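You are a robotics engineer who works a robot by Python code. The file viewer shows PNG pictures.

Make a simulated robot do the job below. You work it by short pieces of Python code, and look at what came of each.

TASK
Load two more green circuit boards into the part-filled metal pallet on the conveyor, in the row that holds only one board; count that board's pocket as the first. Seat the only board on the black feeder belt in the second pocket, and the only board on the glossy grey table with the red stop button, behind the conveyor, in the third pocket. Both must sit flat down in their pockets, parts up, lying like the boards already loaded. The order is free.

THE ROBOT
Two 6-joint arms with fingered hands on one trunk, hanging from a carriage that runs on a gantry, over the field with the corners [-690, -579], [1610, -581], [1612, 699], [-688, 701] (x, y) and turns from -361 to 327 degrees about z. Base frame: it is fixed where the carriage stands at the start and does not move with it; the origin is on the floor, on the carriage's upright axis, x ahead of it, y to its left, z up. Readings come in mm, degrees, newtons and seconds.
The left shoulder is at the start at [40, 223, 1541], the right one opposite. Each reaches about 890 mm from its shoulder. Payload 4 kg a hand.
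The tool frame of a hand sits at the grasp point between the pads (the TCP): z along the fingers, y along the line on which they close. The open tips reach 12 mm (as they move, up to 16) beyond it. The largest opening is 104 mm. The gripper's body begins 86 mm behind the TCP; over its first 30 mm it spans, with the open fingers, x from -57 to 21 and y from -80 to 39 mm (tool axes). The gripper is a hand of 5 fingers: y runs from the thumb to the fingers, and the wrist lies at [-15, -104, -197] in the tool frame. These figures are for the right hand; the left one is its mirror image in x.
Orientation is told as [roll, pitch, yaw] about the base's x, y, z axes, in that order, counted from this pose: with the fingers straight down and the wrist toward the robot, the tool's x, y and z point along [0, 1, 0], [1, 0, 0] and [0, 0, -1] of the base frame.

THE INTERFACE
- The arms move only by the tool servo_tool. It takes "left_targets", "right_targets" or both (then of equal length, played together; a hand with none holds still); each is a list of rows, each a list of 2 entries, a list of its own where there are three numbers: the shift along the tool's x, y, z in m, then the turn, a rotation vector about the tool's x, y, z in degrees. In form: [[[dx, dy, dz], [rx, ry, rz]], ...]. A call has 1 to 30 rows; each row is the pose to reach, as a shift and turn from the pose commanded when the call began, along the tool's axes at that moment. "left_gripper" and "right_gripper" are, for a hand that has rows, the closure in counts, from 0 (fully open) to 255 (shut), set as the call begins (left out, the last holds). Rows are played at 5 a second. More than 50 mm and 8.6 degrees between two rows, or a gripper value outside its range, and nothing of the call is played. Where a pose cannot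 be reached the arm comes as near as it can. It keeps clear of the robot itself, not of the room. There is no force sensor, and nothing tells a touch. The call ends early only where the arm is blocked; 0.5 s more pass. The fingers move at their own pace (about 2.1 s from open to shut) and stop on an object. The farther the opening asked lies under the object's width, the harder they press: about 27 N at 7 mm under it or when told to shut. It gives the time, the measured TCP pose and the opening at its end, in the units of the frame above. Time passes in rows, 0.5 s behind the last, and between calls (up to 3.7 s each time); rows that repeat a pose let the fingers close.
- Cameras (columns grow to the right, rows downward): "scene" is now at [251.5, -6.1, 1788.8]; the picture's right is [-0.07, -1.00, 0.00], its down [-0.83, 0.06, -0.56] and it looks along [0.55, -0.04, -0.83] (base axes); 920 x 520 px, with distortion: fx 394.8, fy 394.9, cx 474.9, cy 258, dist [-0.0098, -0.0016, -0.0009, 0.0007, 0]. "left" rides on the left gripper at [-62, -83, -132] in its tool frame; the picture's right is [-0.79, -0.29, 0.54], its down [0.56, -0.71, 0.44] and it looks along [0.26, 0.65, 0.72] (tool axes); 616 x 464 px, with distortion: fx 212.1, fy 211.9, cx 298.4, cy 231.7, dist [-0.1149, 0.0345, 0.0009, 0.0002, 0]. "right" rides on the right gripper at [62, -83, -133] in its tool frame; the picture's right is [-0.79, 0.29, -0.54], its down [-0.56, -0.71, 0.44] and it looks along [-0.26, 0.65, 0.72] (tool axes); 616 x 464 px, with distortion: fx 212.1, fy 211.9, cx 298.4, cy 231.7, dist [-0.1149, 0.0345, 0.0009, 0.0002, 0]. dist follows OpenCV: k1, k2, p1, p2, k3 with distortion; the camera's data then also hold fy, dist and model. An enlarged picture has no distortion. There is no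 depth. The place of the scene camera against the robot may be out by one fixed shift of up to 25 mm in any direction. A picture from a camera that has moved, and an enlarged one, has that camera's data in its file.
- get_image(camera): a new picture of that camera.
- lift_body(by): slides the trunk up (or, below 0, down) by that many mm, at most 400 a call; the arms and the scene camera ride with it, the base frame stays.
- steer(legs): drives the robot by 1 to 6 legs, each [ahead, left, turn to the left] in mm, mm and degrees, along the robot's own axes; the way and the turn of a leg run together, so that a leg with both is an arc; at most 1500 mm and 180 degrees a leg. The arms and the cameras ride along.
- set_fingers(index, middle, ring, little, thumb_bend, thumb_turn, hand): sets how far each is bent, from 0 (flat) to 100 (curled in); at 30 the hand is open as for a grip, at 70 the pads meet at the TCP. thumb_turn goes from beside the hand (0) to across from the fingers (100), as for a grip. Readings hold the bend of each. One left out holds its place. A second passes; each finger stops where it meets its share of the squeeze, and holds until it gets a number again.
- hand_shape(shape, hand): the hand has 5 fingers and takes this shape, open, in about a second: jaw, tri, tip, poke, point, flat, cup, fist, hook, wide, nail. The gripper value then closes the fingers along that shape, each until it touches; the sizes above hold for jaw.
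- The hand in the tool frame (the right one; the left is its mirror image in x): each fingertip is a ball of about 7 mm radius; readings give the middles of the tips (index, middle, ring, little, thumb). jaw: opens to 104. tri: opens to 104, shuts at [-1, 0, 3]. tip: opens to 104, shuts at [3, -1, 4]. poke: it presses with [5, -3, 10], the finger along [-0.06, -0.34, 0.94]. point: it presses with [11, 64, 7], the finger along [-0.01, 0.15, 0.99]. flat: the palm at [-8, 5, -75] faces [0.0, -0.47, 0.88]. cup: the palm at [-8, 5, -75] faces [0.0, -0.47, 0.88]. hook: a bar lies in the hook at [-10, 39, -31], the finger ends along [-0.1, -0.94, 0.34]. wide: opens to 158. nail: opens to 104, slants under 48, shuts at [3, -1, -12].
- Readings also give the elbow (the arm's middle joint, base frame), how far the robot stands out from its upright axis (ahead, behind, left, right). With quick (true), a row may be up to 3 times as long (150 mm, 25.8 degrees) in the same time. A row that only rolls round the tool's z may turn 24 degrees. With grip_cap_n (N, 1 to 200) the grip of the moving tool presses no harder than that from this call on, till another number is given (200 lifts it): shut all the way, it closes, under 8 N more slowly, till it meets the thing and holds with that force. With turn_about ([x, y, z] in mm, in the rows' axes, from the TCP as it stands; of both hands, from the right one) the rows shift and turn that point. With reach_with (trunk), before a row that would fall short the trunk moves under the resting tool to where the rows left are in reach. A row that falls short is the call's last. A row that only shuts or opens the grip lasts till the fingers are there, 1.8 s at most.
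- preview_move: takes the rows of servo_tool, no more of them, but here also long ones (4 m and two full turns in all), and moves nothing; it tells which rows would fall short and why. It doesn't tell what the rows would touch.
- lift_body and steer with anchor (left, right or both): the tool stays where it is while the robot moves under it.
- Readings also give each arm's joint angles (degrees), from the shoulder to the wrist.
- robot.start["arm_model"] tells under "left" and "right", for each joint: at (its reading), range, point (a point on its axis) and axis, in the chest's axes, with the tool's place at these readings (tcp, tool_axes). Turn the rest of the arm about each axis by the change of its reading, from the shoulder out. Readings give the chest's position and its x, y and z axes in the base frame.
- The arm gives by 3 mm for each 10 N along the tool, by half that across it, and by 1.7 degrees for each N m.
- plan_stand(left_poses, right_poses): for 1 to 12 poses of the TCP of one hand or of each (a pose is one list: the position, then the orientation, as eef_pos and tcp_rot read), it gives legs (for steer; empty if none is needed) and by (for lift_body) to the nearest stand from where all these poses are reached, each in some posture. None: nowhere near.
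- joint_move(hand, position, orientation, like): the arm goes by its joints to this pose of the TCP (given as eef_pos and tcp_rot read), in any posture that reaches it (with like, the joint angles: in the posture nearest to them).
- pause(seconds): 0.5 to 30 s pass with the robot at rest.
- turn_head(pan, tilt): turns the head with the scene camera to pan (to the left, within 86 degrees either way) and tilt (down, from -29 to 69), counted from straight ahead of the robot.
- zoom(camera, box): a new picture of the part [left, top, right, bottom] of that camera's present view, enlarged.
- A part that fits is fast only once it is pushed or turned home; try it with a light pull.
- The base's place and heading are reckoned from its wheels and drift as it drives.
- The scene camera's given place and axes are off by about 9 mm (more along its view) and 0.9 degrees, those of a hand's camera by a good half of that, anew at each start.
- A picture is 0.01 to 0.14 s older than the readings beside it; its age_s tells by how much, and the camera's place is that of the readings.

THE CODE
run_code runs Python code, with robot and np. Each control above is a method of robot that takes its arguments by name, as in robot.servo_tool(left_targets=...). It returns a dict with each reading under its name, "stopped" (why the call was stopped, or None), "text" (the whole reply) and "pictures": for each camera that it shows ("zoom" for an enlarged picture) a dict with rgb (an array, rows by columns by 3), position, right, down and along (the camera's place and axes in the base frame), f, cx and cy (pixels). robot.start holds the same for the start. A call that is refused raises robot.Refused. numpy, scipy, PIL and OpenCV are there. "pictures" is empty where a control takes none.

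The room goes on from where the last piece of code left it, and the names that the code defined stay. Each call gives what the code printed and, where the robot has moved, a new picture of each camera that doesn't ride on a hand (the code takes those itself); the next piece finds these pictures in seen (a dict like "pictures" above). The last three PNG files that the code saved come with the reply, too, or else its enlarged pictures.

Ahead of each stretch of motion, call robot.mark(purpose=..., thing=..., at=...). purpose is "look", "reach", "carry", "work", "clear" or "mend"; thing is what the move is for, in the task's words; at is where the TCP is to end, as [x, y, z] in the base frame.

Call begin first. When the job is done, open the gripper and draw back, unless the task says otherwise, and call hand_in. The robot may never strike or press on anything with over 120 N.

Request:
begin()

```text
The code runs in /workdir/runs/start0.
clock: 0.0
left_eef_pos: [580.7, 227.4, 1235.5]
left_tcp_rot: [0.0, 0.0, -0.1]
left_width: 103.9
left_shape: jaw
left_bend: [30.0, 30.0, 30.0, 30.0, 30.0, 98.0]
left_fingertips: [[-10.5, 57.7, 2.6], [10.2, 58.3, 3.7], [30.7, 58.6, 0.2], [55.0, 55.1, -18.2], [-0.4, -59.8, 2.0]]
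left_joint angles: [27.6, -8.2, 0.0, 103.7, -8.1, -94.2, -1.9]
left_elbow: [223.8, 178.1, 1253.8]
right_eef_pos: [478.7, -203.3, 1227.3]
right_tcp_rot: [0.3, 0.0, 0.2]
right_width: 103.5
right_shape: jaw
right_bend: [30.0, 30.0, 30.0, 30.0, 30.0, 98.0]
right_fingertips: [[11.5, 57.9, 2.8], [-10.3, 59.8, 4.4], [-30.4, 59.2, 0.1], [-54.8, 55.6, -17.8], [-0.3, -59.3, 1.6]]
right_joint angles: [14.0, 17.0, 0.0, 123.4, -163.9, 99.1, -170.6]
right_elbow: [148.3, -322.1, 1230.9]
trunk travel left (down, up): [-714.0, 86.0]
robot x, y, heading: [2.6, 2.2, 0.1]
stands out: [656.0, 94.0, 290.0, 386.0]
chest position: [-0.3, 0.7, 1540.9]
chest axes: [[1.0, 0.0, 0.0], [0.0, 1.0, 0.0], [0.0, 0.0, 1.0]]
head pan, tilt: [-3.8, 56.3]
at 0 s; pictures: scene
```

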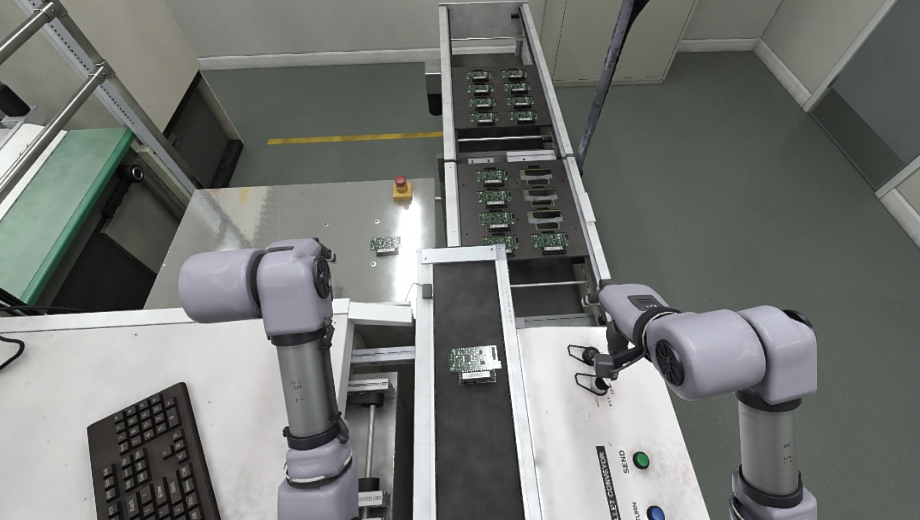

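```python
import numpy as np, cv2
from PIL import Image
print(robot.start.keys())
print(robot.start['arm_model'])
p=robot.start['pictures']['scene']
print({k:v for k,v in p.items() if k!='rgb'})
def save(p,n): Image.fromarray(p['rgb']).save(n)
Z={}
for n,b in dict(pal=[450,150,600,270],belt=[425,325,525,405],tab=[345,215,425,275]).items():
    r=robot.zoom(camera='scene',box=b); Z[n]=r['pictures']['zoom']; save(Z[n],n+'.png')
    print(n,Z[n]['rgb'].shape,{k:v for k,v in Z[n].items() if k!='rgb'})
```

```text
dict_keys(['stopped', 'text', 'clock', 'left_eef_pos', 'left_tcp_rot', 'left_width', 'left_shape', 'left_bend', 'left_fingertips', 'left_joint angles', 'left_elbow', 'right_eef_pos', 'right_tcp_rot', 'right_width', 'right_shape', 'right_bend', 'right_fingertips', 'right_joint angles', 'right_elbow', 'trunk travel left (down, up)', 'robot x, y, heading', 'stands out', 'chest position', 'chest axes', 'head pan, tilt', 'pictures', 'arm_model'])
{'left': {'at': [27.63, -8.18, 0.0, 103.7, -8.09, -94.19, -1.94], 'range': [[-66.0, 170.0], [-23.0, 147.0], [0.0, 0.0], [2.0, 144.0], [-164.0, 164.0], [-115.0, 115.0], [-172.0, 172.0]], 'point': [[40.0, 152.4, 0.0], [40.0, 223.0, 0.0], [87.4, 208.3, -90.5], [224.8, 174.0, -287.7], [318.9, 173.2, -245.1], [475.2, 242.8, -108.2], [508.3, 242.8, -152.1]], 'axis': [[0.0, -1.0, 0.0], [0.886, 0.0, 0.4637], [0.0, 0.0, 0.0], [-0.066, -0.9898, 0.1261], [-0.7521, -0.0337, -0.6582], [0.027, -0.9994, 0.0204], [-0.6019, 0.0, 0.7986]], 'slides': [False, False, False, False, False, False, False], 'tcp': [579.7, 227.8, -305.4], 'tool_axes': [[0.0001, 1.0, 0.0], [1.0, -0.0001, 0.0001], [0.0001, 0.0, -1.0]]}, 'right': {'at': [14.04, 16.95, 0.0, 123.42, -163.87, 99.12, -170.56], 'range': [[-66.0, 170.0], [-23.0, 147.0], [0.0, 0.0], [2.0, 144.0],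 [-164.0, 164.0], [-115.0, 115.0], [-172.0, 172.0]], 'point': [[40.0, -152.3, 0.0], [40.0, -223.0, 0.0], [64.0, -253.1, -95.8], [149.2, -323.3, -312.0], [238.6, -314.8, -260.9], [373.5, -219.4, -116.9], [406.6, -219.0, -160.8]], 'axis': [[0.0, -1.0, 0.0], [-0.9701, 0.0, -0.2425], [0.0, 0.0, 0.0], [-0.0707, -0.9565, 0.2829], [0.682, 0.1606, 0.7135], [-0.1343, 0.9865, -0.0937], [0.6017, 0.0061, -0.7987]], 'slides': [False, False, False, False, False, False, False], 'tcp': [477.8, -203.0, -314.1], 'tool_axes': [[-0.0034, 1.0, 0.0051], [1.0, 0.0034, -0.0001], [-0.0002, 0.0051, -1.0]]}}
{'position': array([ 251.5,   -6.1, 1788.8]), 'right': array([-0.0664, -0.9978,  0.    ]), 'down': array([-0.8299,  0.0552, -0.5552]), 'along': array([ 0.5539, -0.0369, -0.8317]), 'f': 394.8, 'cx': 474.9, 'cy': 258.0, 'fy': 394.9, 'dist': array([-0.0098, -0.0016, -0.0009,  0.0007,  0.    ]), 'model': 'radial', 'age_s': 0.037}
pal (518, 920, 3) {'position': array([ 251.5,   -6.1, 1788.8]), 'right': array([-0.0664, -0.9978,  0.    ]), 'down': array([-0.8299,  0.0552, -0.5552]), 'along': array([ 0.5539, -0.0369, -0.8317]), 'f': 1703.2, 'cx': 243.7, 'cy': 465.6, 'age_s': 0.037}
belt (518, 920, 3) {'position': array([ 251.5,   -6.1, 1788.8]), 'right': array([-0.0664, -0.9978,  0.    ]), 'down': array([-0.8299,  0.0552, -0.5552]), 'along': array([ 0.5539, -0.0369, -0.8317]), 'f': 2543.0, 'cx': 459.7, 'cy': -432.0, 'age_s': 0.037}
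tab (518, 920, 3) {'position': array([ 251.5,   -6.1, 1788.8]), 'right': array([-0.0664, -0.9978,  0.    ]), 'down': array([-0.8299,  0.0552, -0.5552]), 'along': array([ 0.5539, -0.0369, -0.8317]), 'f': 3399.1, 'cx': 1235.0, 'cy': 370.5, 'age_s': 0.037}
at 0 s; pictures: pal.png, belt.png, tab.png
```

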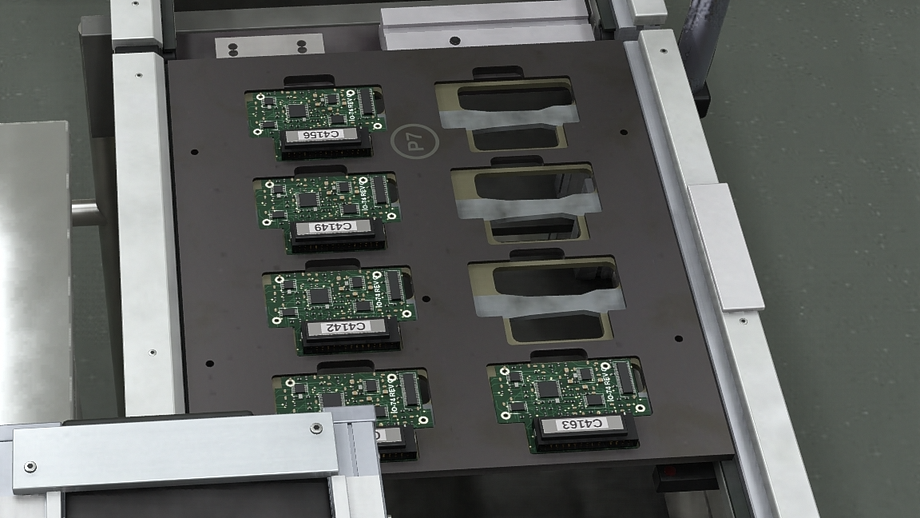

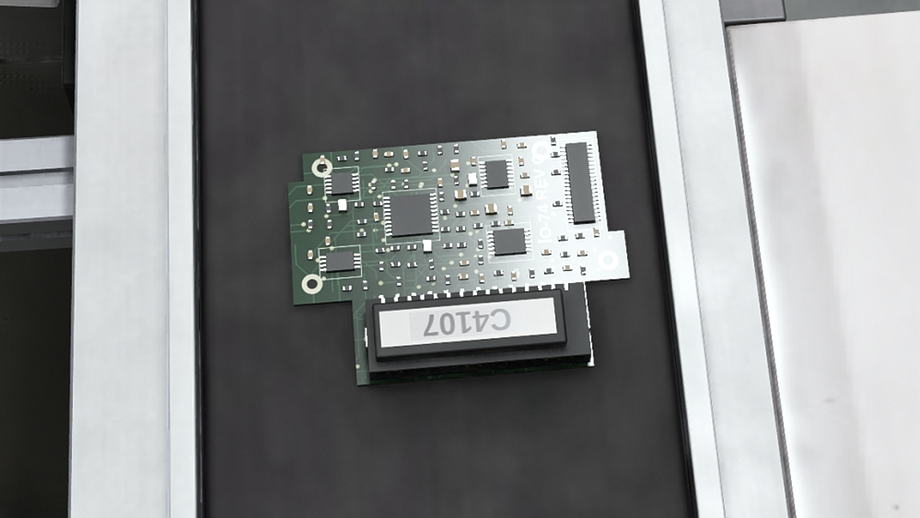

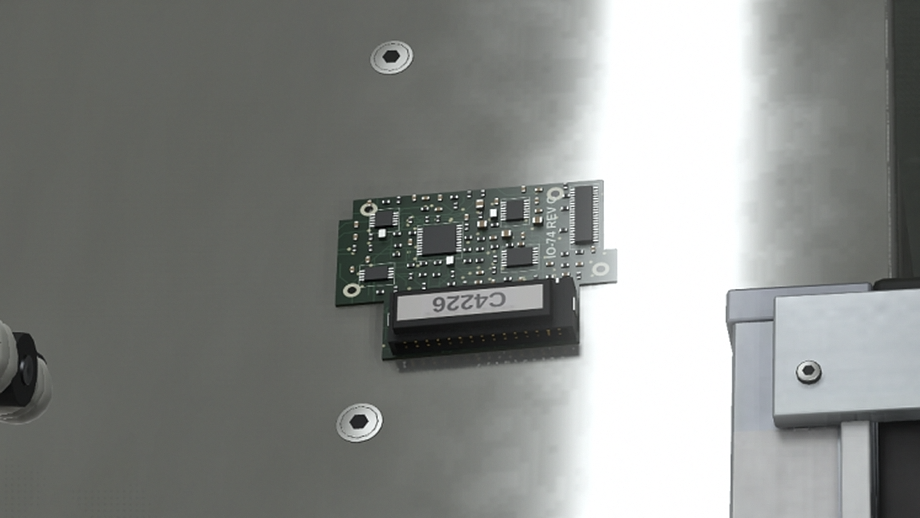

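```python
S0=robot.get_image(camera='scene')['pictures']['scene']
L0=robot.get_image(camera='left')['pictures']['left']
R0=robot.get_image(camera='right')['pictures']['right']
for p,n in((L0,'l'),(R0,'r')):
    Image.fromarray(p['rgb']).resize((1232,928),Image.BICUBIC).save(n+'.png')
    print({k:v for k,v in p.items() if k!='rgb'})
```

```text
{'position': array([ 496.6,  164.7, 1367.8]), 'right': array([-0.2876, -0.7885, -0.5436]), 'down': array([-0.7065,  0.5579, -0.4354]), 'along': array([ 0.6467,  0.2588, -0.7176]), 'f': 212.1, 'cx': 298.4, 'cy': 231.7, 'fy': 211.9, 'dist': array([-0.1149,  0.0345,  0.0009,  0.0002,  0.    ]), 'model': 'radial', 'age_s': 0.047}
{'position': array([ 394.2, -142.7, 1358. ]), 'right': array([ 0.2926, -0.7894,  0.5396]), 'down': array([-0.7032, -0.5601, -0.4379]), 'along': array([ 0.648 , -0.2513, -0.719 ]), 'f': 212.1, 'cx': 298.4, 'cy': 231.7, 'fy': 211.9, 'dist': array([-0.1149,  0.0345,  0.0009,  0.0002,  0.    ]), 'model': 'radial', 'age_s': 0.042}
at 0 s; pictures: l.png, r.png
```

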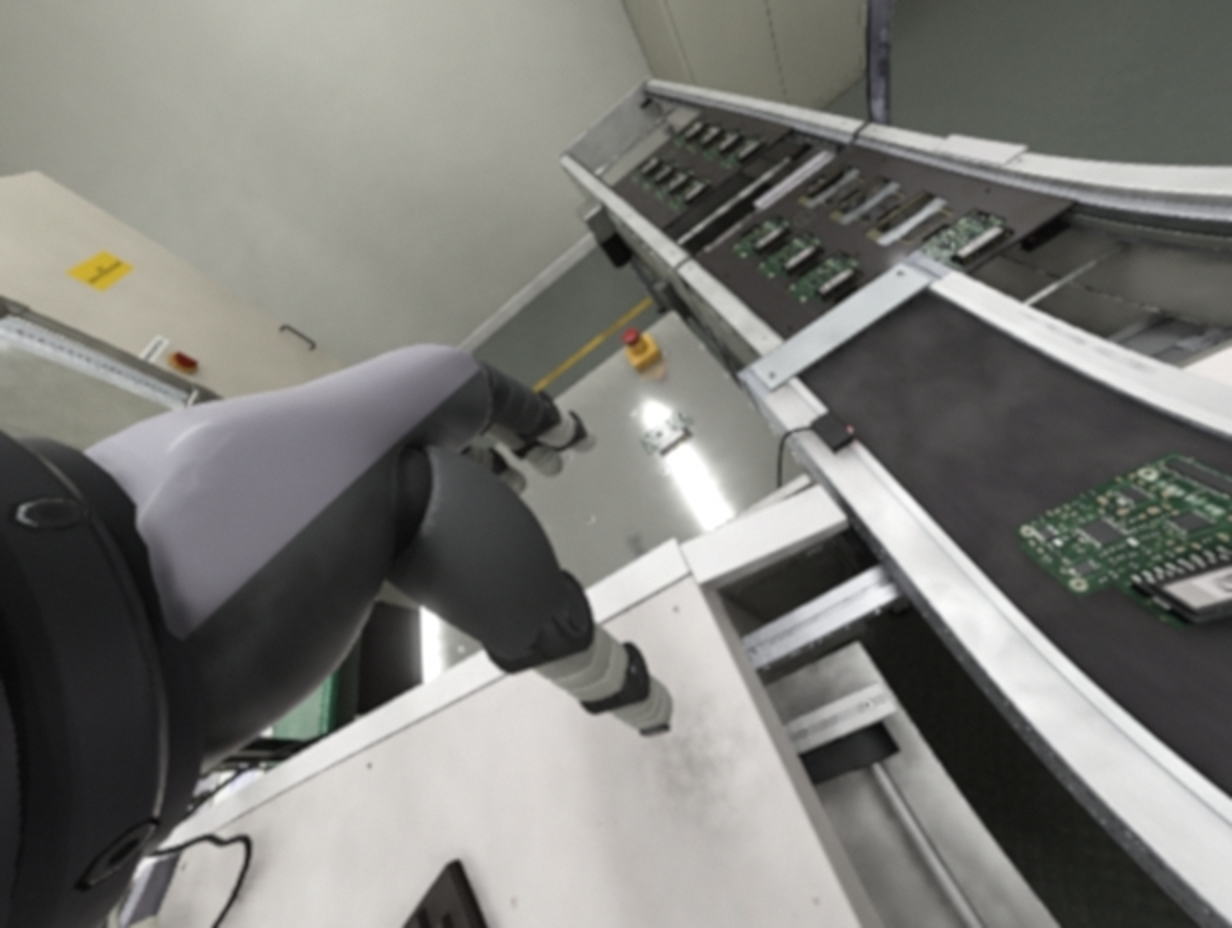

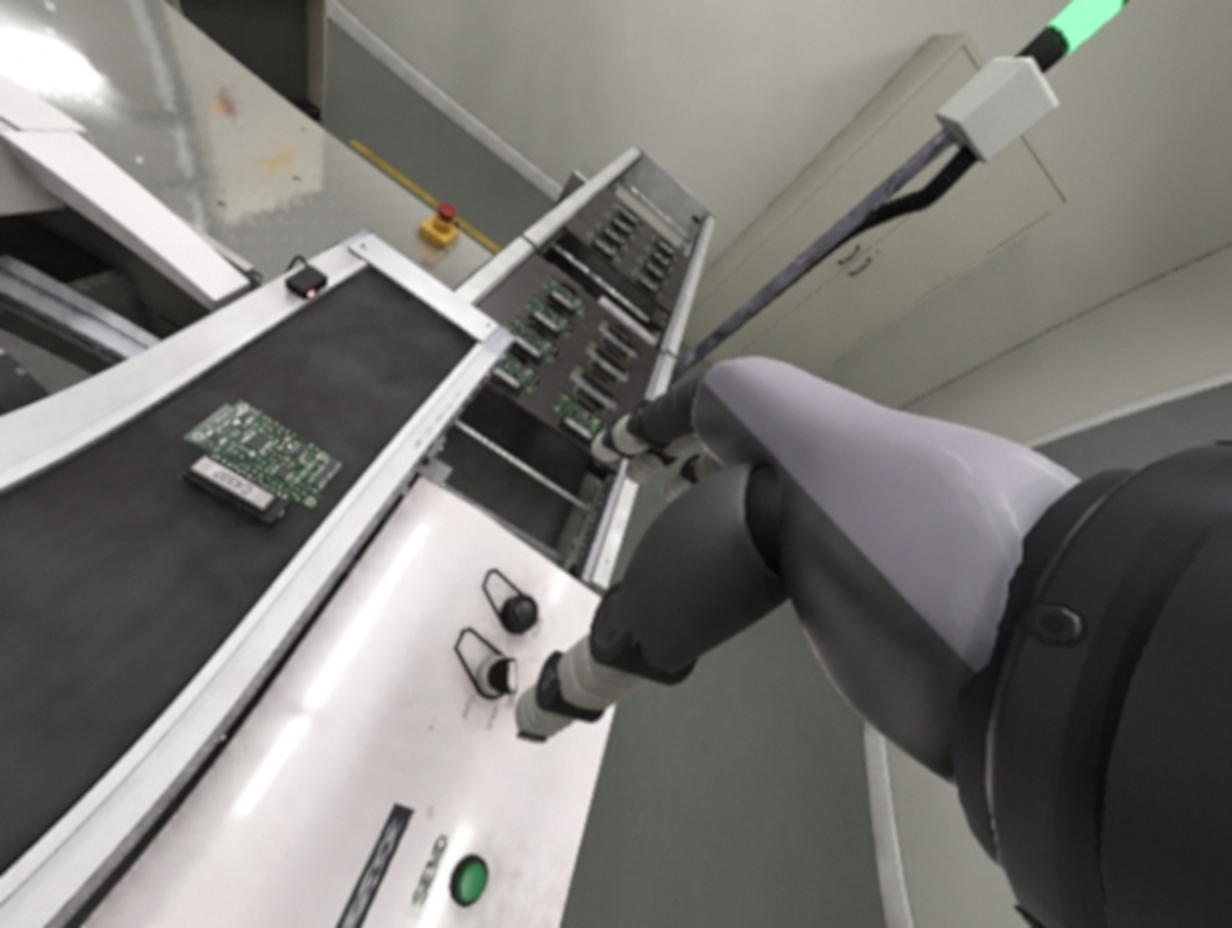

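```python
def ray(p,uv):
    u,v=uv
    if 'dist' in p and p['dist'] is not None:
        K=np.array([[p['f'],0,p['cx']],[0,p.get('fy',p['f']),p['cy']],[0,0,1.]])
        x,y=cv2.undistortPointsIter(np.array([[[u,v]]],float),K,np.array(p['dist'],float),None,None,(3,100,1e-9))[0,0]
    else:
        x,y=(u-p['cx'])/p['f'],(v-p['cy'])/p['f']
    d=x*np.array(p['right'])+y*np.array(p['down'])+np.array(p['along'])
    return np.array(p['position'],float),d/np.linalg.norm(d)
def proj(p,X):
    X=np.atleast_2d(X)-p['position']
    c=np.stack([X@p['right'],X@p['down'],X@p['along']],1)
    x,y=c[:,0]/c[:,2],c[:,1]/c[:,2]
    if 'dist' in p and p['dist'] is not None:
        k1,k2,p1,p2,k3=p['dist']; r2=x*x+y*y; g=1+k1*r2+k2*r2*r2+k3*r2**3
        x,y=x*g+2*p1*x*y+p2*(r2+2*x*x), y*g+p1*(r2+2*y*y)+2*p2*x*y
    return np.stack([x*p['f']+p['cx'],y*p.get('fy',p['f'])+p['cy']],1)
def onz(p,uv,z):
    o,d=ray(p,uv); return o+d*(z-o[2])/d[2]
def tri(*obs):
    A=np.zeros((3,3));b=np.zeros(3);rs=[]
    for p,uv in obs:
        o,d=ray(p,uv);M=np.eye(3)-np.outer(d,d);A+=M;b+=M@o;rs.append((o,M))
    X=np.linalg.solve(A,b)
    return X.round(1),[round(float(np.linalg.norm(M@(X-o))),1) for o,M in rs]
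def zoom(cam,box,name=None):
    z=robot.zoom(camera=cam,box=[int(b) for b in box])['pictures']['zoom']
    if name: save(z,name+'.png')
    return z
np.set_printoptions(suppress=True,precision=2,linewidth=160)
Z['Lbelt']=zoom('left',[496,215,616,325],'a')
Z['Rbelt']=zoom('right',[80,185,190,275],'b')
Z['Lpal']=zoom('left',[350,65,540,185],'c')
for k in('Lbelt','Rbelt','Lpal'): print(Z[k]['rgb'].shape,Z[k]['f'])
```

```text
(462, 616, 3) 808.5
(462, 616, 3) 987.5
(462, 616, 3) 608.1
at 0 s; pictures: a.png, b.png, c.png
```

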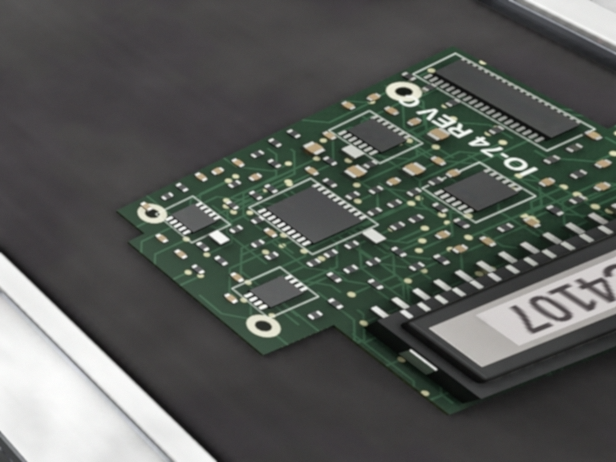

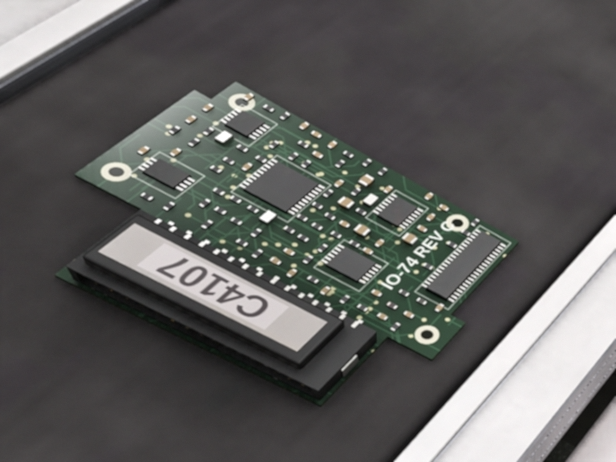

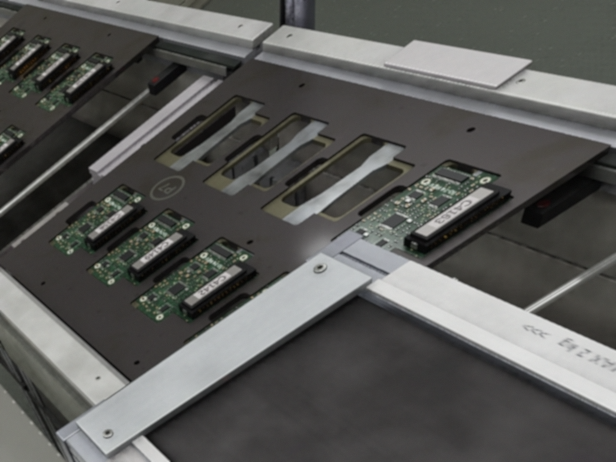

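```python
sb=dict(A=(321.5,167.5),B=(312,284),C=(539,150),D=(608,259))
lb=dict(A=(152,213),B=(263,326),C=(403,91))
rb=dict(A=(241,102),B=(115.5,172),C=(457,222),D=(427,335))
for k in 'ABCD':
    print(k,'S-R',tri((Z['belt'],sb[k]),(Z['Rbelt'],rb[k])),end=' ')
    if k in lb: print('L-R',tri((Z['Lbelt'],lb[k]),(Z['Rbelt'],rb[k])),'S-L',tri((Z['belt'],sb[k]),(Z['Lbelt'],lb[k])),'all',tri((Z['belt'],sb[k]),(Z['Lbelt'],lb[k]),(Z['Rbelt'],rb[k])))
Z['Rpal']=zoom('right',[235,130,345,230],'a')
Z['Ltab']=zoom('left',[293,185,373,245],'b')
Z['pal2']=zoom('scene',[510,185,590,262],'c')
```

```text
A S-R (array([ 540.7,   18.4, 1015.6]), [1.4, 1.4]) L-R (array([548.6,  26.6, 997.2]), [1.6, 1.6]) S-L (array([553.3,  19.9, 982.8]), [1.3, 1.3]) all (array([548.7,  23.8, 997.2]), [5.0, 2.6, 3.5])
B S-R (array([ 504.6,   22.5, 1015. ]), [0.7, 0.7]) L-R (array([511. ,  31.1, 996.4]), [1.2, 1.2]) S-L (array([514.1,  24.8, 983.4]), [1.8, 1.8]) all (array([511. ,  28.2, 996.5]), [5.0, 2.6, 3.2])
C S-R (array([ 539.8,  -50.2, 1021.7]), [1.2, 1.2]) L-R (array([549.5, -44.1, 998.8]), [1.1, 1.1]) S-L (array([553.2, -52. , 986.9]), [1.0, 1.0]) all (array([549.7, -47. , 998.1]), [4.8, 2.0, 3.5])
D S-R (array([ 502.9,  -68.3, 1026. ]), [0.5, 0.5])
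at 0 s; pictures: a.png, b.png, c.png
```

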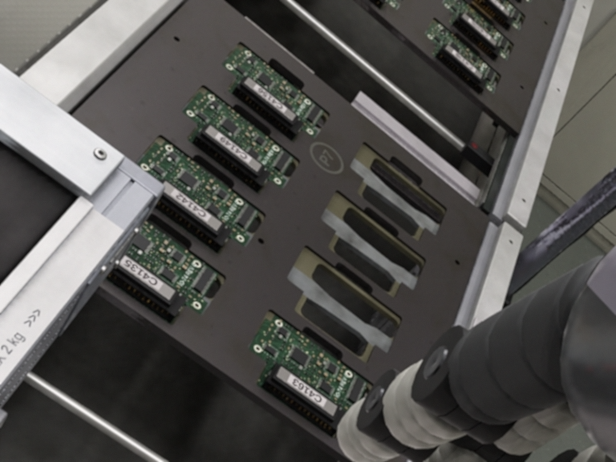

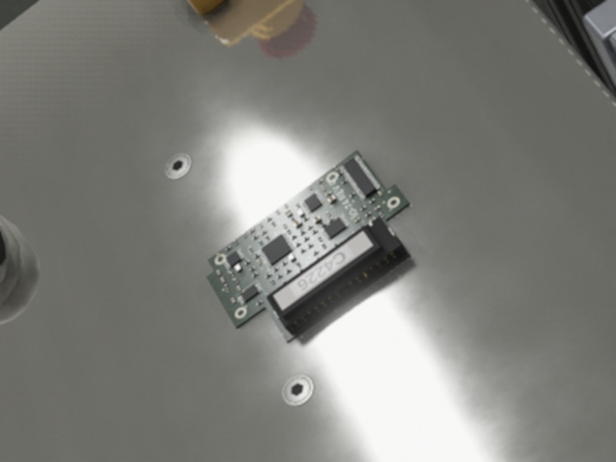

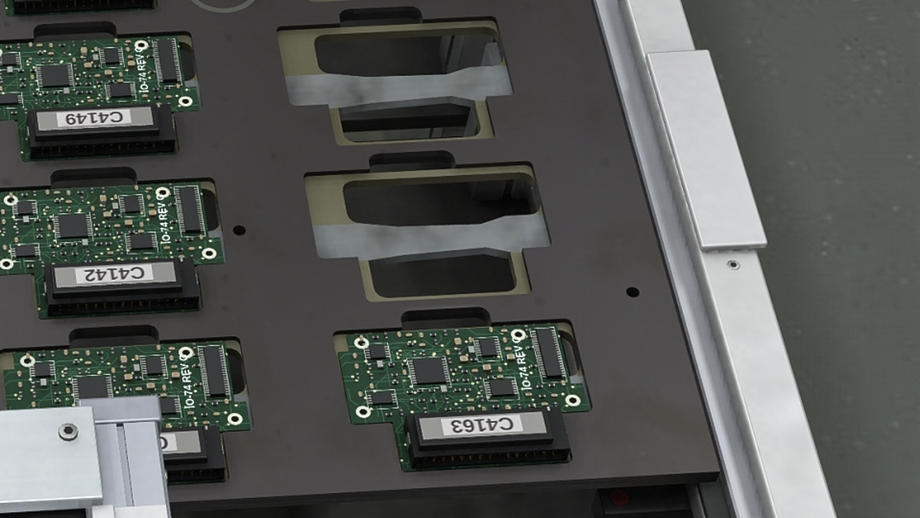

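```python
def up(p,name,s=2):
    im=Image.fromarray(p['rgb']); im.resize((im.width*s,im.height*s),Image.BICUBIC).save(name+'.png')
Z['Rp1']=zoom('right',[240,135,320,225]); up(Z['Rp1'],'a')
Z['Lp1']=zoom('left',[360,90,460,160]); up(Z['Lp1'],'b')
Z['Lp2']=zoom('left',[430,85,520,150]); up(Z['Lp2'],'c')
print(tri((Z['pal2'],(519,335)),(Z['Lpal'],(425,181))),tri((Z['pal2'],(363,412)),(Z['Rpal'],(258,349))))
print(tri((Z['tab'],(369,209)),(Z['Ltab'],(220,260))),tri((Z['tab'],(600,269)),(Z['Ltab'],(393,203))))
```

```text
(array([ 961.6, -310.6,  823.9]), [0.2, 0.2]) (array([ 903.5, -222.3,  849.4]), [5.0, 5.0])
(array([1063.5,  280.5,  719.5]), [1.8, 1.8]) (array([1031.2,  189.3,  715.5]), [1.3, 1.3])
at 0 s; pictures: a.png, b.png, c.png
```

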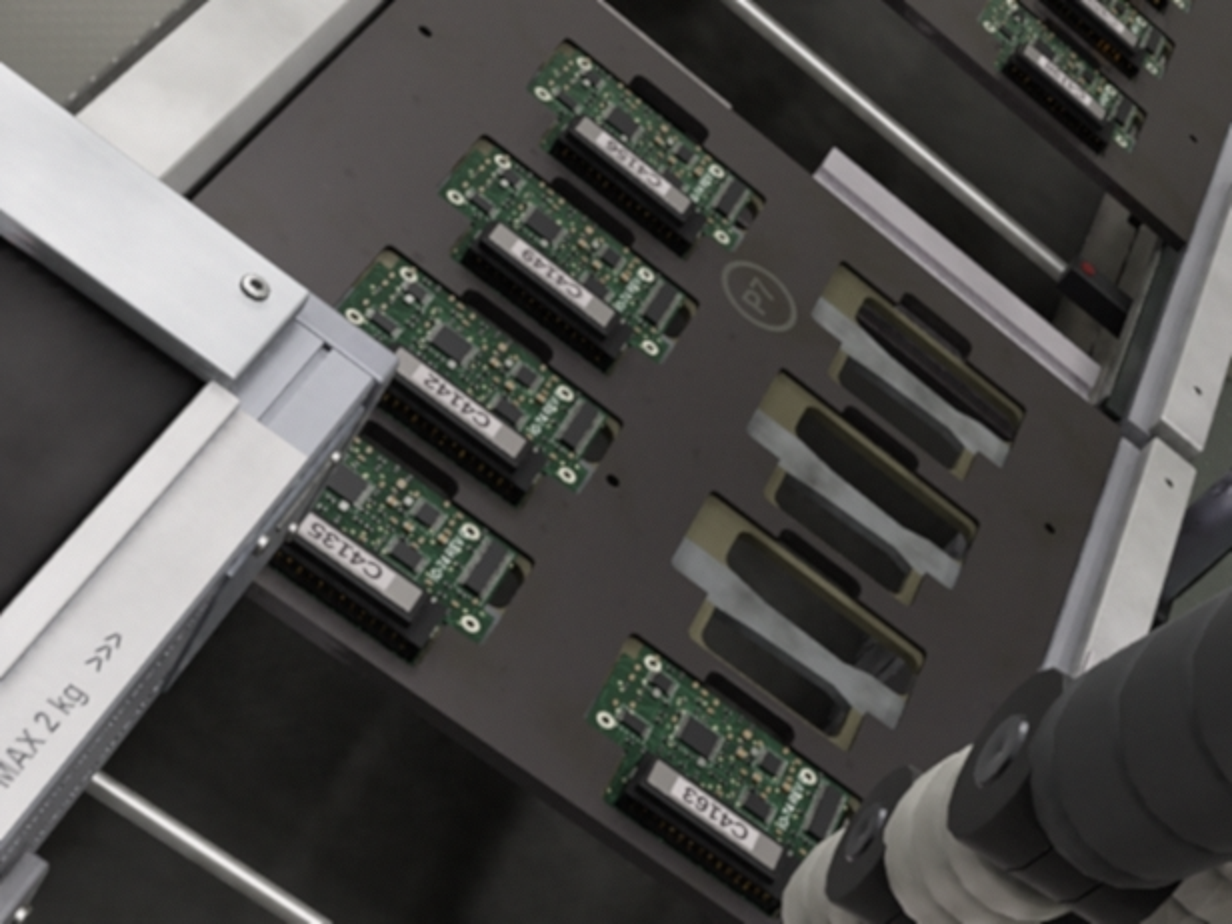

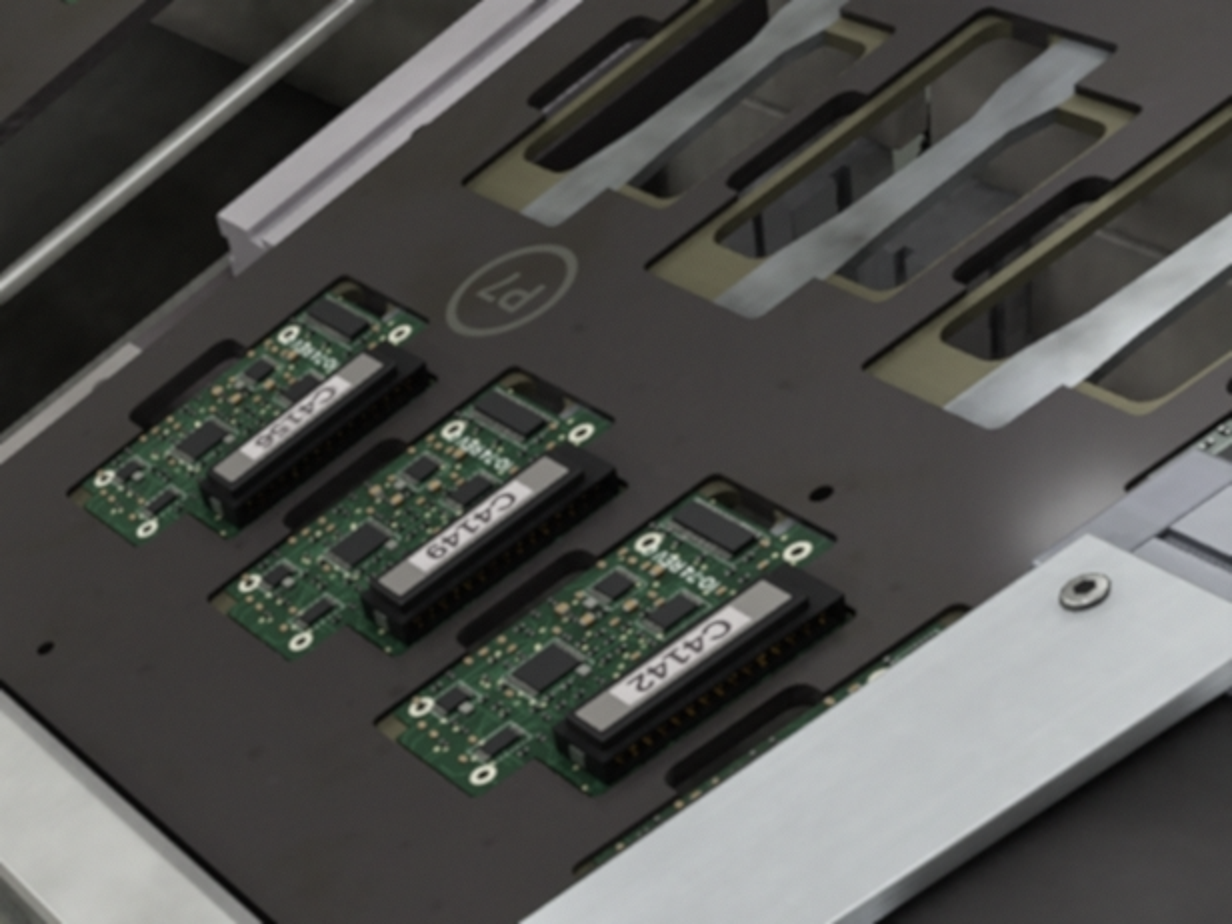

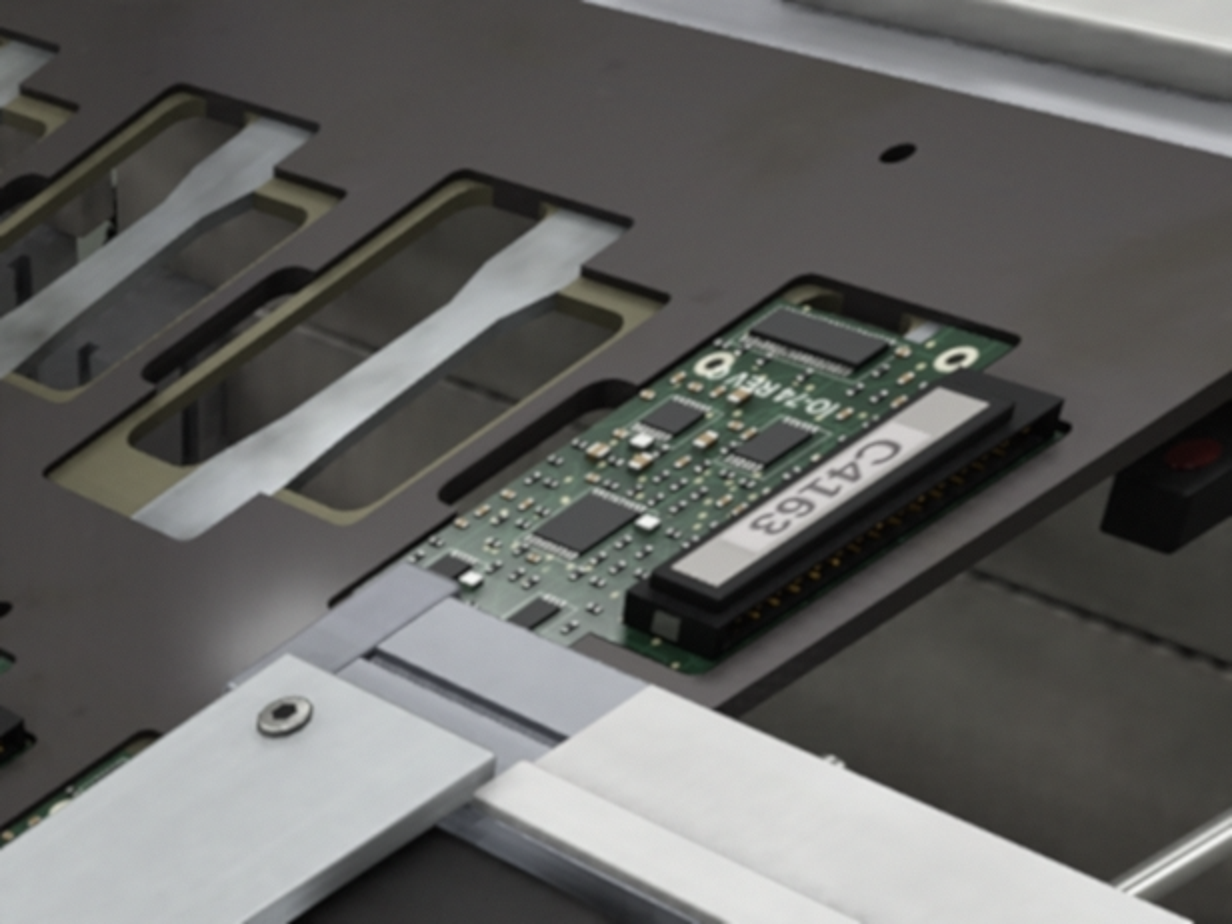

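```python
from scipy.optimize import least_squares
from scipy.spatial.transform import Rotation as Rot
def rect(p,c,half,res=0.1,z=None,interp=cv2.INTER_CUBIC):
    # top view: picture up = +x, left = +y
    hx,hy=(half,half) if np.isscalar(half) else half
    xs=c[0]+np.arange(hx,-hx-1e-6,-res); ys=c[1]+np.arange(hy,-hy-1e-6,-res)
    X,Y=np.meshgrid(xs,ys,indexing='ij')
    uv=proj(p,np.stack([X.ravel(),Y.ravel(),np.full(X.size,c[2])],1)).astype(np.float32)
    im=cv2.remap(p['rgb'],uv[:,0].reshape(X.shape),uv[:,1].reshape(X.shape),interp)
    return im,xs,ys
def ring(p,uv,z,search=2.0,ro=3.1,ri=1.45):
    c=onz(p,uv,z); res=0.1
    im,xs,ys=rect(p,c,search+4.0,res)
    g=im[...,0].astype(np.float32)
    a=np.arange(-40,41)*res; r=np.hypot(*np.meshgrid(a,a))
    t=cv2.GaussianBlur(((r<ro)&(r>ri)).astype(np.float32),(0,0),3)
    m=cv2.matchTemplate(g,t,cv2.TM_CCOEFF_NORMED)
    i,j=np.unravel_index(m.argmax(),m.shape)
    return proj(p,[xs[i+40],ys[j+40],z])[0],float(m.max())
h=lambda U,V:((U+.5)/2-.5,(V+.5)/2-.5)
Z['pal3']=zoom('scene',[465,160,530,240],'a')
OBS=[] # (cam, pic, name, uv)
def add(cam,pic,d,z,f=lambda a,b:(a,b)):
    for k,uv in d.items():
        uv=f(*uv)
        if k[-1] in 'ABCD':
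            uv2,s=ring(pic,uv,z); 
            if s<0.5 or np.linalg.norm(uv2-uv)>3: print('weak',cam,k,round(s,2),uv2-uv)
            if s>=0.5: uv=uv2
        OBS.append((cam,pic,k,np.array(uv,float)))
add('scene',Z['belt'],{'b'+k:v for k,v in sb.items()},998)
add('left',Z['Lbelt'],{'b'+k:v for k,v in lb.items()},998)
add('right',Z['Rbelt'],{'b'+k:v for k,v in rb.items()},998)
add('right',Z['Rp1'],dict(l4A=(584,63),l4B=(542,93),l4C=(716,172),l4D=(722,237),l3A=(502,160),l3B=(455,197),l3C=(645,274),l3D=(650,347),l2A=(407,273),l2B=(353,317),l2C=(564,393),l2D=(567,475),l1C=(470,531),l1D=(470,623),p1A=(652,662),p1B=(605,719),p1C=(807,776),hL2=(425,31),hM=(613,480),hR2=(1049,528),sR=(255,286)),835,h)
add('left',Z['Lp1'],dict(l4A=(104,478),l4B=(147,528),l4C=(288,334),l4D=(400,333),l3A=(249,582),l3B=(301,641),l3C=(453,429),l3D=(581,433),l2A=(420,706),l2B=(483,775),l2C=(648,542),l2D=(797,551),hL2=(45,648),hM=(821,493),sR=(1085,590)),835,h)
add('left',Z['Lp2'],dict(p1C=(713,364),p1D=(956,359),hR1=(897,153)),835,h)
add('scene',Z['pal2'],dict(p1A=(362,343),p1B=(363,412),p1C=(519,335),p1D=(572,400),l1A=(27,360),l1C=(185,352),l1D=(234,419),l2C=(163,192),l2D=(208,253),l3C=(141,45),l3D=(185,101),hM=(239,230),hR1=(632.5,292),sR=(68,431)),835)
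add('scene',Z['pal'],dict(l4A=(260,97),l4B=(257,131),l4C=(350,94),l4D=(377,126),l3A=(269,184),l3B=(266,222),l2A=(280,279),l2B=(277,320),hL2=(194,152),hR2=(623.5,132)),835)
add('scene',Z['tab'],dict(tA=(369,209),tB=(351,290),tC=(555,193),tD=(600,269),ts1=(392,57),ts2=(359,422)),720)
add('left',Z['Ltab'],dict(tA=(220,260),tB=(240,313),tC=(333,177),tD=(393,203),ts1=(178,166),ts2=(298,390)),720)
```

```text
weak scene bC 0.44 [0.13 0.18]
at 0 s; pictures: a.png
```

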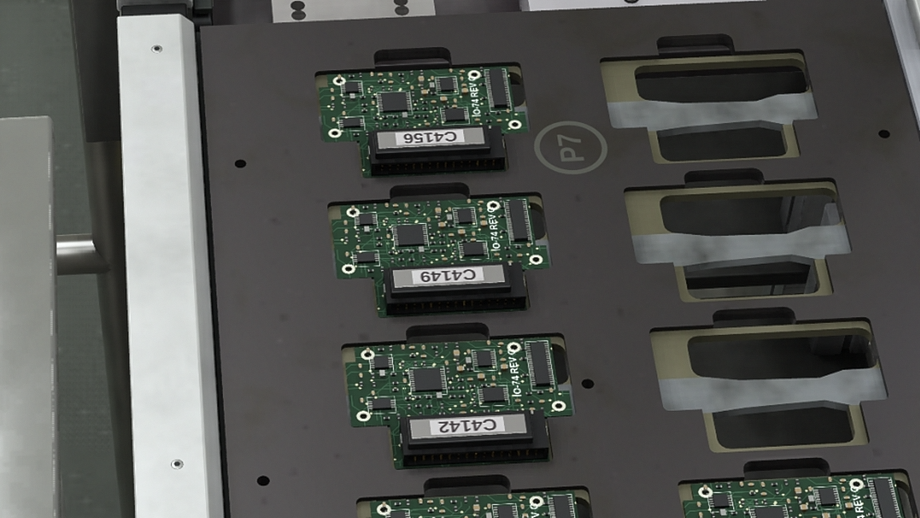

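```python
CAL={c:np.zeros(6) for c in('scene','left','right')}
def cor(p,cam,c=None):
    c=CAL[cam] if c is None else c
    R=np.stack([p['right'],p['down'],p['along']],1)
    U,_,Vt=np.linalg.svd(R);R=U@Vt
    R2=R@Rot.from_rotvec(np.radians(c[3:])).as_matrix()
    q=dict(p);q['position']=np.array(p['position'])+R@c[:3];q['right'],q['down'],q['along']=R2.T
    return q
def R2(a):
    a=np.radians(a);return np.array([[np.cos(a),-np.sin(a)],[np.sin(a),np.cos(a)]])
boards=['b','t','p1','l1','l2','l3','l4']
free=sorted({o[2] for o in OBS if o[2][-1] not in 'ABCD'})
def unpack(x):
    cal={c:x[6*i:6*i+6] for i,c in enumerate(('scene','left','right'))}
    T=dict(B=np.zeros(2),D=np.array([0,x[18]]),A=x[19:21],C=x[21:23])
    zs=dict(b=x[23],t=x[24],p=x[25],l=x[25])
    P={};BP={}
    for i,b in enumerate(boards):
        q=x[26+3*i:29+3*i];BP[b]=np.r_[q,zs[b[0]]]
        for k in T:P[b+k]=np.r_[q[:2]+R2(q[2])@T[k],zs[b[0]]]
    n=26+3*len(boards)
    for i,k in enumerate(free):P[k]=x[n+3*i:n+3*i+3]
    return cal,T,BP,P
def res(x):
    cal,T,BP,P=unpack(x);r=[]
    for cam,p,k,uv in OBS:
        r+=list((proj(cor(p,cam,cal[cam]),P[k])[0]-uv)/(0.5 if k[-1] in 'ABCD' else 0.8))
    r+=list(cal['scene']/[10,10,12,.55,.55,.55])+list(cal['left']/[3,3,4,.3,.3,.3])+list(cal['right']/[3,3,4,.3,.3,.3])
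    return np.array(r)
x0=list(np.zeros(18))+[-97,37,-4,38,-75,998,720,835]
for b in boards:
    o=[o for o in OBS if o[2].startswith(b) and o[2][-1] in 'ABCD'][0]
    X=onz(o[1],o[3],dict(b=998,t=720).get(b,835));x0+=[X[0],X[1],0]
for k in free: x0+=list(tri(*[(o[1],o[3]) for o in OBS if o[2]==k])[0])
s=least_squares(res,np.array(x0,float),loss='soft_l1')
cal,T,BP,P=unpack(s.x);print(cal);print(T)
for b in BP:print(b,BP[b])
for k in free:print(k,P[k])
r=res(s.x);print(np.sqrt(np.mean(r**2)),np.abs(r).max())
cov=np.linalg.inv(s.jac.T@s.jac);print(np.sqrt(np.diag(cov))[:32])
CAL.update(cal)
```

```text
{'scene': array([-9.9 , -0.56,  2.16,  0.05,  0.08,  0.03]), 'left': array([ 1.12,  2.02,  1.16, -0.01, -0.26, -0.43]), 'right': array([ 2.59, -1.  , -0.9 , -0.13,  0.07,  0.62])}
{'B': array([0., 0.]), 'D': array([  0.  , -93.51]), 'A': array([37.65, -5.04]), 'C': array([ 37.67, -76.13])}
b [513.58  31.96   0.83 998.1 ]
t [1013.67  285.74    2.16  736.71]
p1 [ 919.2  -222.44    0.01  834.52]
l1 [919.22 -72.05  -0.05 834.52]
l2 [1012.63  -71.96   -0.04  834.52]
l3 [1106.09  -71.89   -0.07  834.52]
l4 [1199.54  -71.82   -0.05  834.52]
hL2 [1179.61  -21.95  836.02]
hM [1023.9  -180.75  836.1 ]
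hR1 [ 976.36 -354.63  835.65]
hR2 [1178.7  -354.34  835.78]
sR [ 796.89  -74.44 1007.51]
ts1 [1129.03  279.24  733.32]
ts2 [954.63 278.76 734.95]
0.3825845116376255 3.5479104964629187
[3.   3.   6.5  0.1  0.16 0.24 2.9  2.95 3.25 0.16 0.13 0.22 3.38 2.86 2.95 0.16 0.14 0.22 1.29 0.52 0.12 0.53 1.05 5.99 9.46 8.14 3.03 2.74 0.28 8.84 5.24
 0.32]
at 0 s; pictures: none, as the robot has not moved
```

```python
def gridded(p,c,half,res=0.15,step=10):
    im,xs,ys=rect(p,c,half,res);im=im.copy()
    for x in np.arange(np.ceil(xs[-1]/step)*step,xs[0],step):
        i=int(round((xs[0]-x)/res));cv2.line(im,(0,i),(12,i),(255,255,0),1);cv2.putText(im,'%d'%x,(14,i+4),0,.4,(255,255,0))
    for y in np.arange(np.ceil(ys[-1]/step)*step,ys[0],step):
        j=int(round((ys[0]-y)/res));cv2.line(im,(j,0),(j,12),(255,255,0),1);cv2.putText(im,'%d'%y,(j-12,24),0,.4,(255,255,0))
    return im
def gam(im,g=0.6): return (255*(im/255.)**g).astype(np.uint8)
Zb=zoom('right',[85,200,175,270]);Zb['rgb']=gam(Zb['rgb']);up(Zb,'a')
Zs=zoom('scene',[445,340,507,390]);Zs['rgb']=gam(Zs['rgb']);save(Zs,'b.png')
Image.fromarray(gam(gridded(cor(Z['pal2'],'scene'),[975,-270,836],(95,70),.2))).save('c.png')
```

```text
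at 0 s; pictures: a.png, b.png, c.png
```

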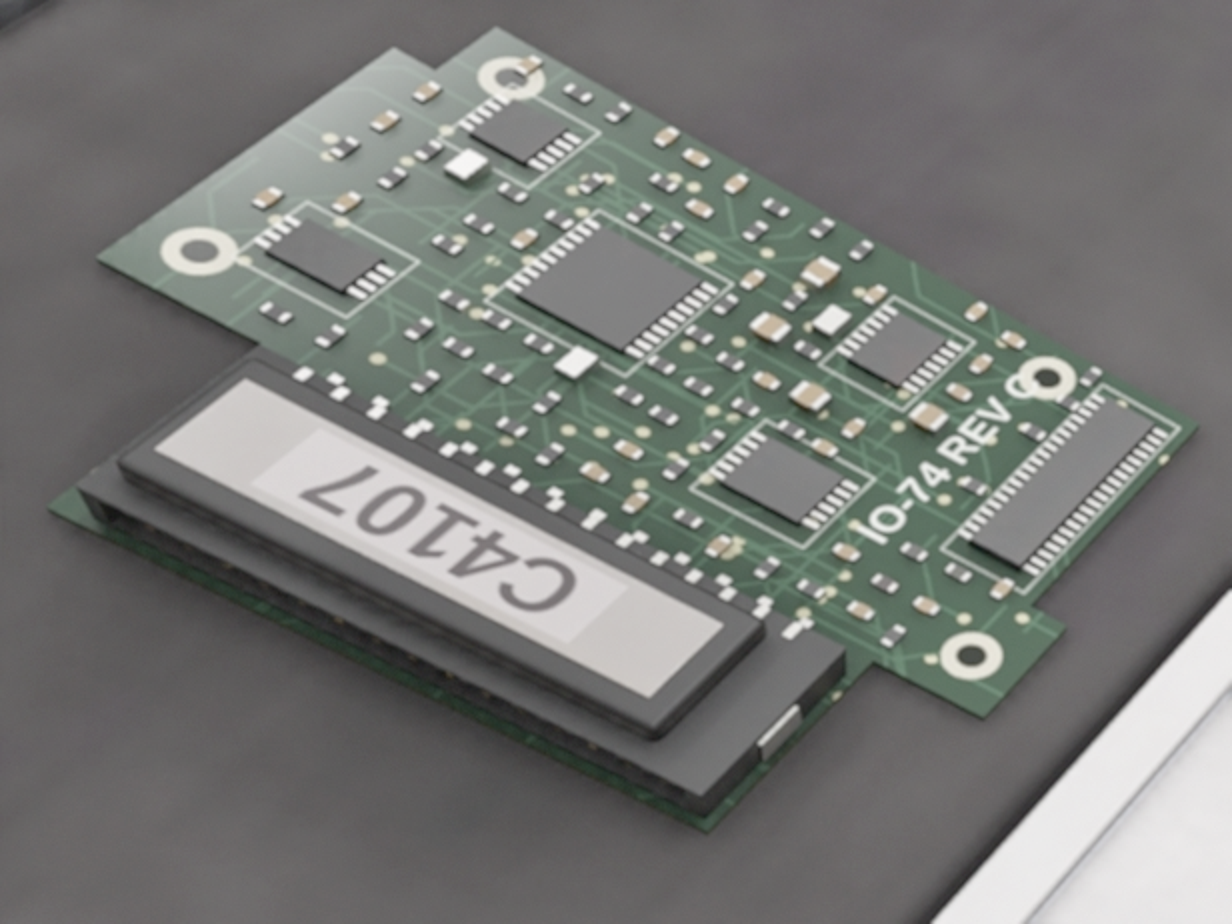

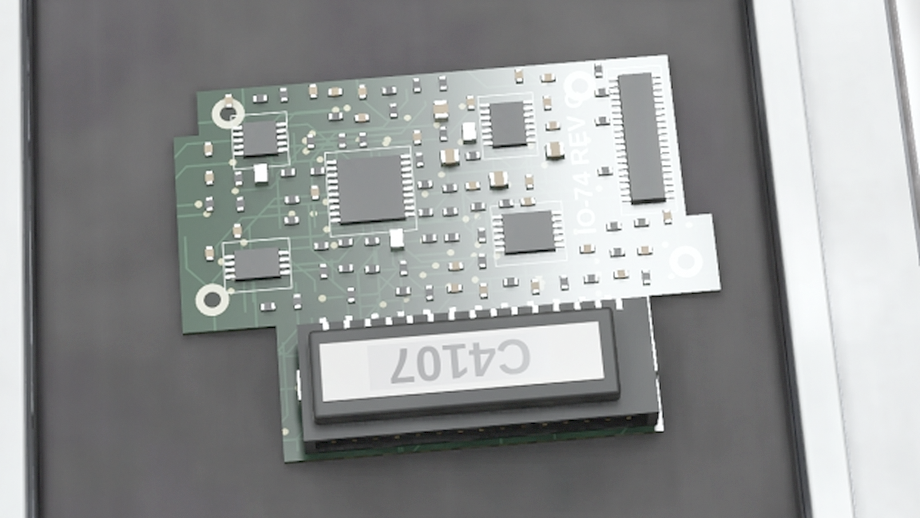

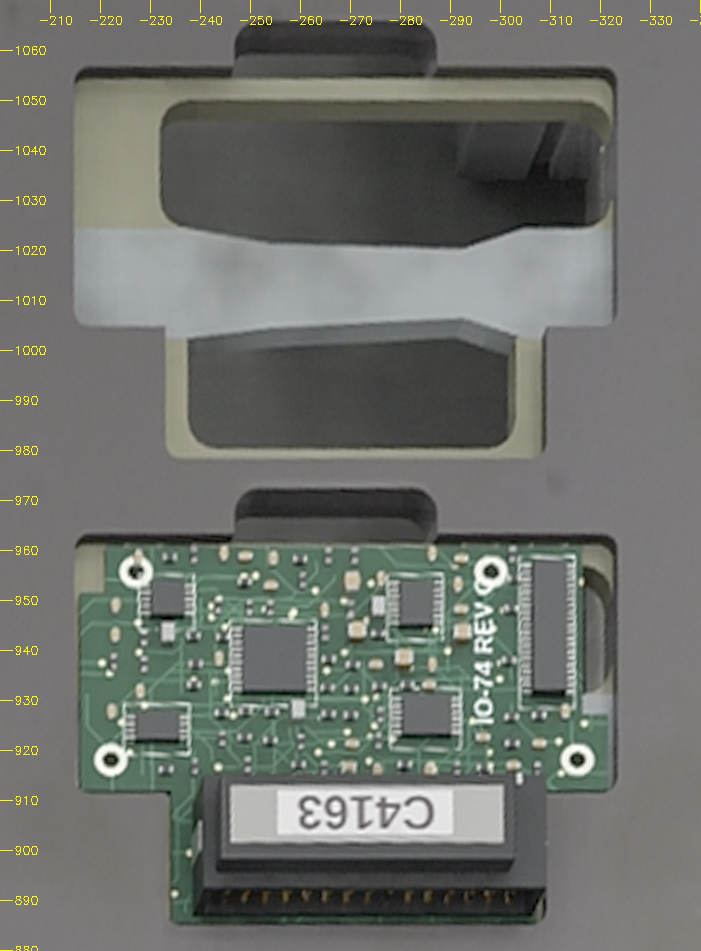

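```python
cb,cs=cor(Zb,'right'),cor(Zs,'scene')
def tob(X,b=BP['b']): return np.r_[R2(-b[2])@(X[:2]-b[:2]),X[2]-b[3]]
for n,a,b in [('lab fl',(246,379),(319,343)),('lab nl',(155,448),(323,402)),('lab nr',(652,698),(604,379)),('lab fr',(724,626),(598,321)),('low nr',(700,795),(657,412)),('low fr',(845,650),(646,307)),('low nl',(77,487),(302,441)),('up nr',(655,730),(619,394)),('up nl',(119,459),(315,418)),('up fr',(765,625),(613,308))]:
    X,e=tri((cb,h(*a)),(cs,b));print(n,tob(X),e)
OUT=np.array([tob(onz(cs,uv,BP['b'][3]))[:2] for uv in [(197,92),(667,55),(686,215),(711,213),(720,290),(650,296),(664,431),(284,463),(277,326),(183,334),(174,137),(198,135)]]);print(OUT)
print(np.array([tob(onz(cb,h(*uv),BP['b'][3]))[:2] for uv in [(497,27),(1199,425),(1033,603),(1066,625),(984,714),(876,661),(709,829),(48,509),(96,259),(393,46)]]))
for g in ([500,-8,1010],[1000,245,750],[1000,-262,848],[1093,-262,848]):
    for hand in('left','right'):
        print(g,hand,robot.plan_stand(**{hand+'_poses':[g+[0,0,0]]})['text'][:300])
```

```text
lab fl [-14.68 -20.45  13.8 ] [0.0, 0.0]
lab nl [-25.88 -20.49  13.9 ] [0.2, 0.2]
lab nr [-25.66 -74.3   13.  ] [0.1, 0.1]
lab fr [-14.76 -74.25  13.6 ] [0.1, 0.1]
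low nr [-31.3  -84.01   7.8 ] [0.0, 0.0]
low fr [ -9.9  -84.23   7.5 ] [0.9, 0.9]
low nl [-31.22 -16.01   7.6 ] [0.0, 0.0]
up nr [-28.5  -76.85  12.5 ] [0.2, 0.2]
up nl [-28.36 -18.75  13.  ] [0.3, 0.3]
up fr [-12.6  -77.39  13.7 ] [0.1, 0.1]
[[ 42.65   0.85]
 [ 42.67 -94.63]
 [  9.28 -94.67]
 [  9.28 -99.67]
 [ -6.27 -99.61]
 [ -6.33 -85.77]
 [-32.76 -85.57]
 [-32.86 -12.24]
 [ -6.28 -12.46]
 [ -6.35   5.93]
 [ 33.62   5.9 ]
 [ 33.64   1.08]]
[[ 42.8    0.93]
 [ 42.38 -94.58]
 [  9.62 -94.63]
 [  9.1  -99.47]
 [ -5.8  -99.44]
 [ -6.11 -85.75]
 [-32.24 -85.43]
 [-32.61 -12.64]
 [ -6.24   5.8 ]
 [ 33.75   6.26]]
[500, -8, 1010] left legs: [[0.0, 0.0, -15.0]]
by: 0.0
[500, -8, 1010] right legs: [[0.0, 0.0, 15.0]]
by: 0.0
[1000, 245, 750] left legs: [[450.0, 0.0, 0.0]]
by: -300.0
[1000, 245, 750] right legs: [[375.0, 300.0, 0.0], [0.0, 0.0, 15.0]]
by: -300.0
[1000, -262, 848] left legs: [[450.0, -225.0, 0.0], [0.0, 0.0, -15.0]]
by: -200.0
[1000, -262, 848] right legs: [[375.0, 0.0, 0.0]]
by: -300.0
[1093, -262, 848] left legs: [[525.0, -225.0, 0.0], [0.0, 0.0, -15.0]]
by: -200.0
[1093, -262, 848] right legs: [[450.0, -75.0, 0.0]]
by: -300.0
at 0 s; pictures: scene
```

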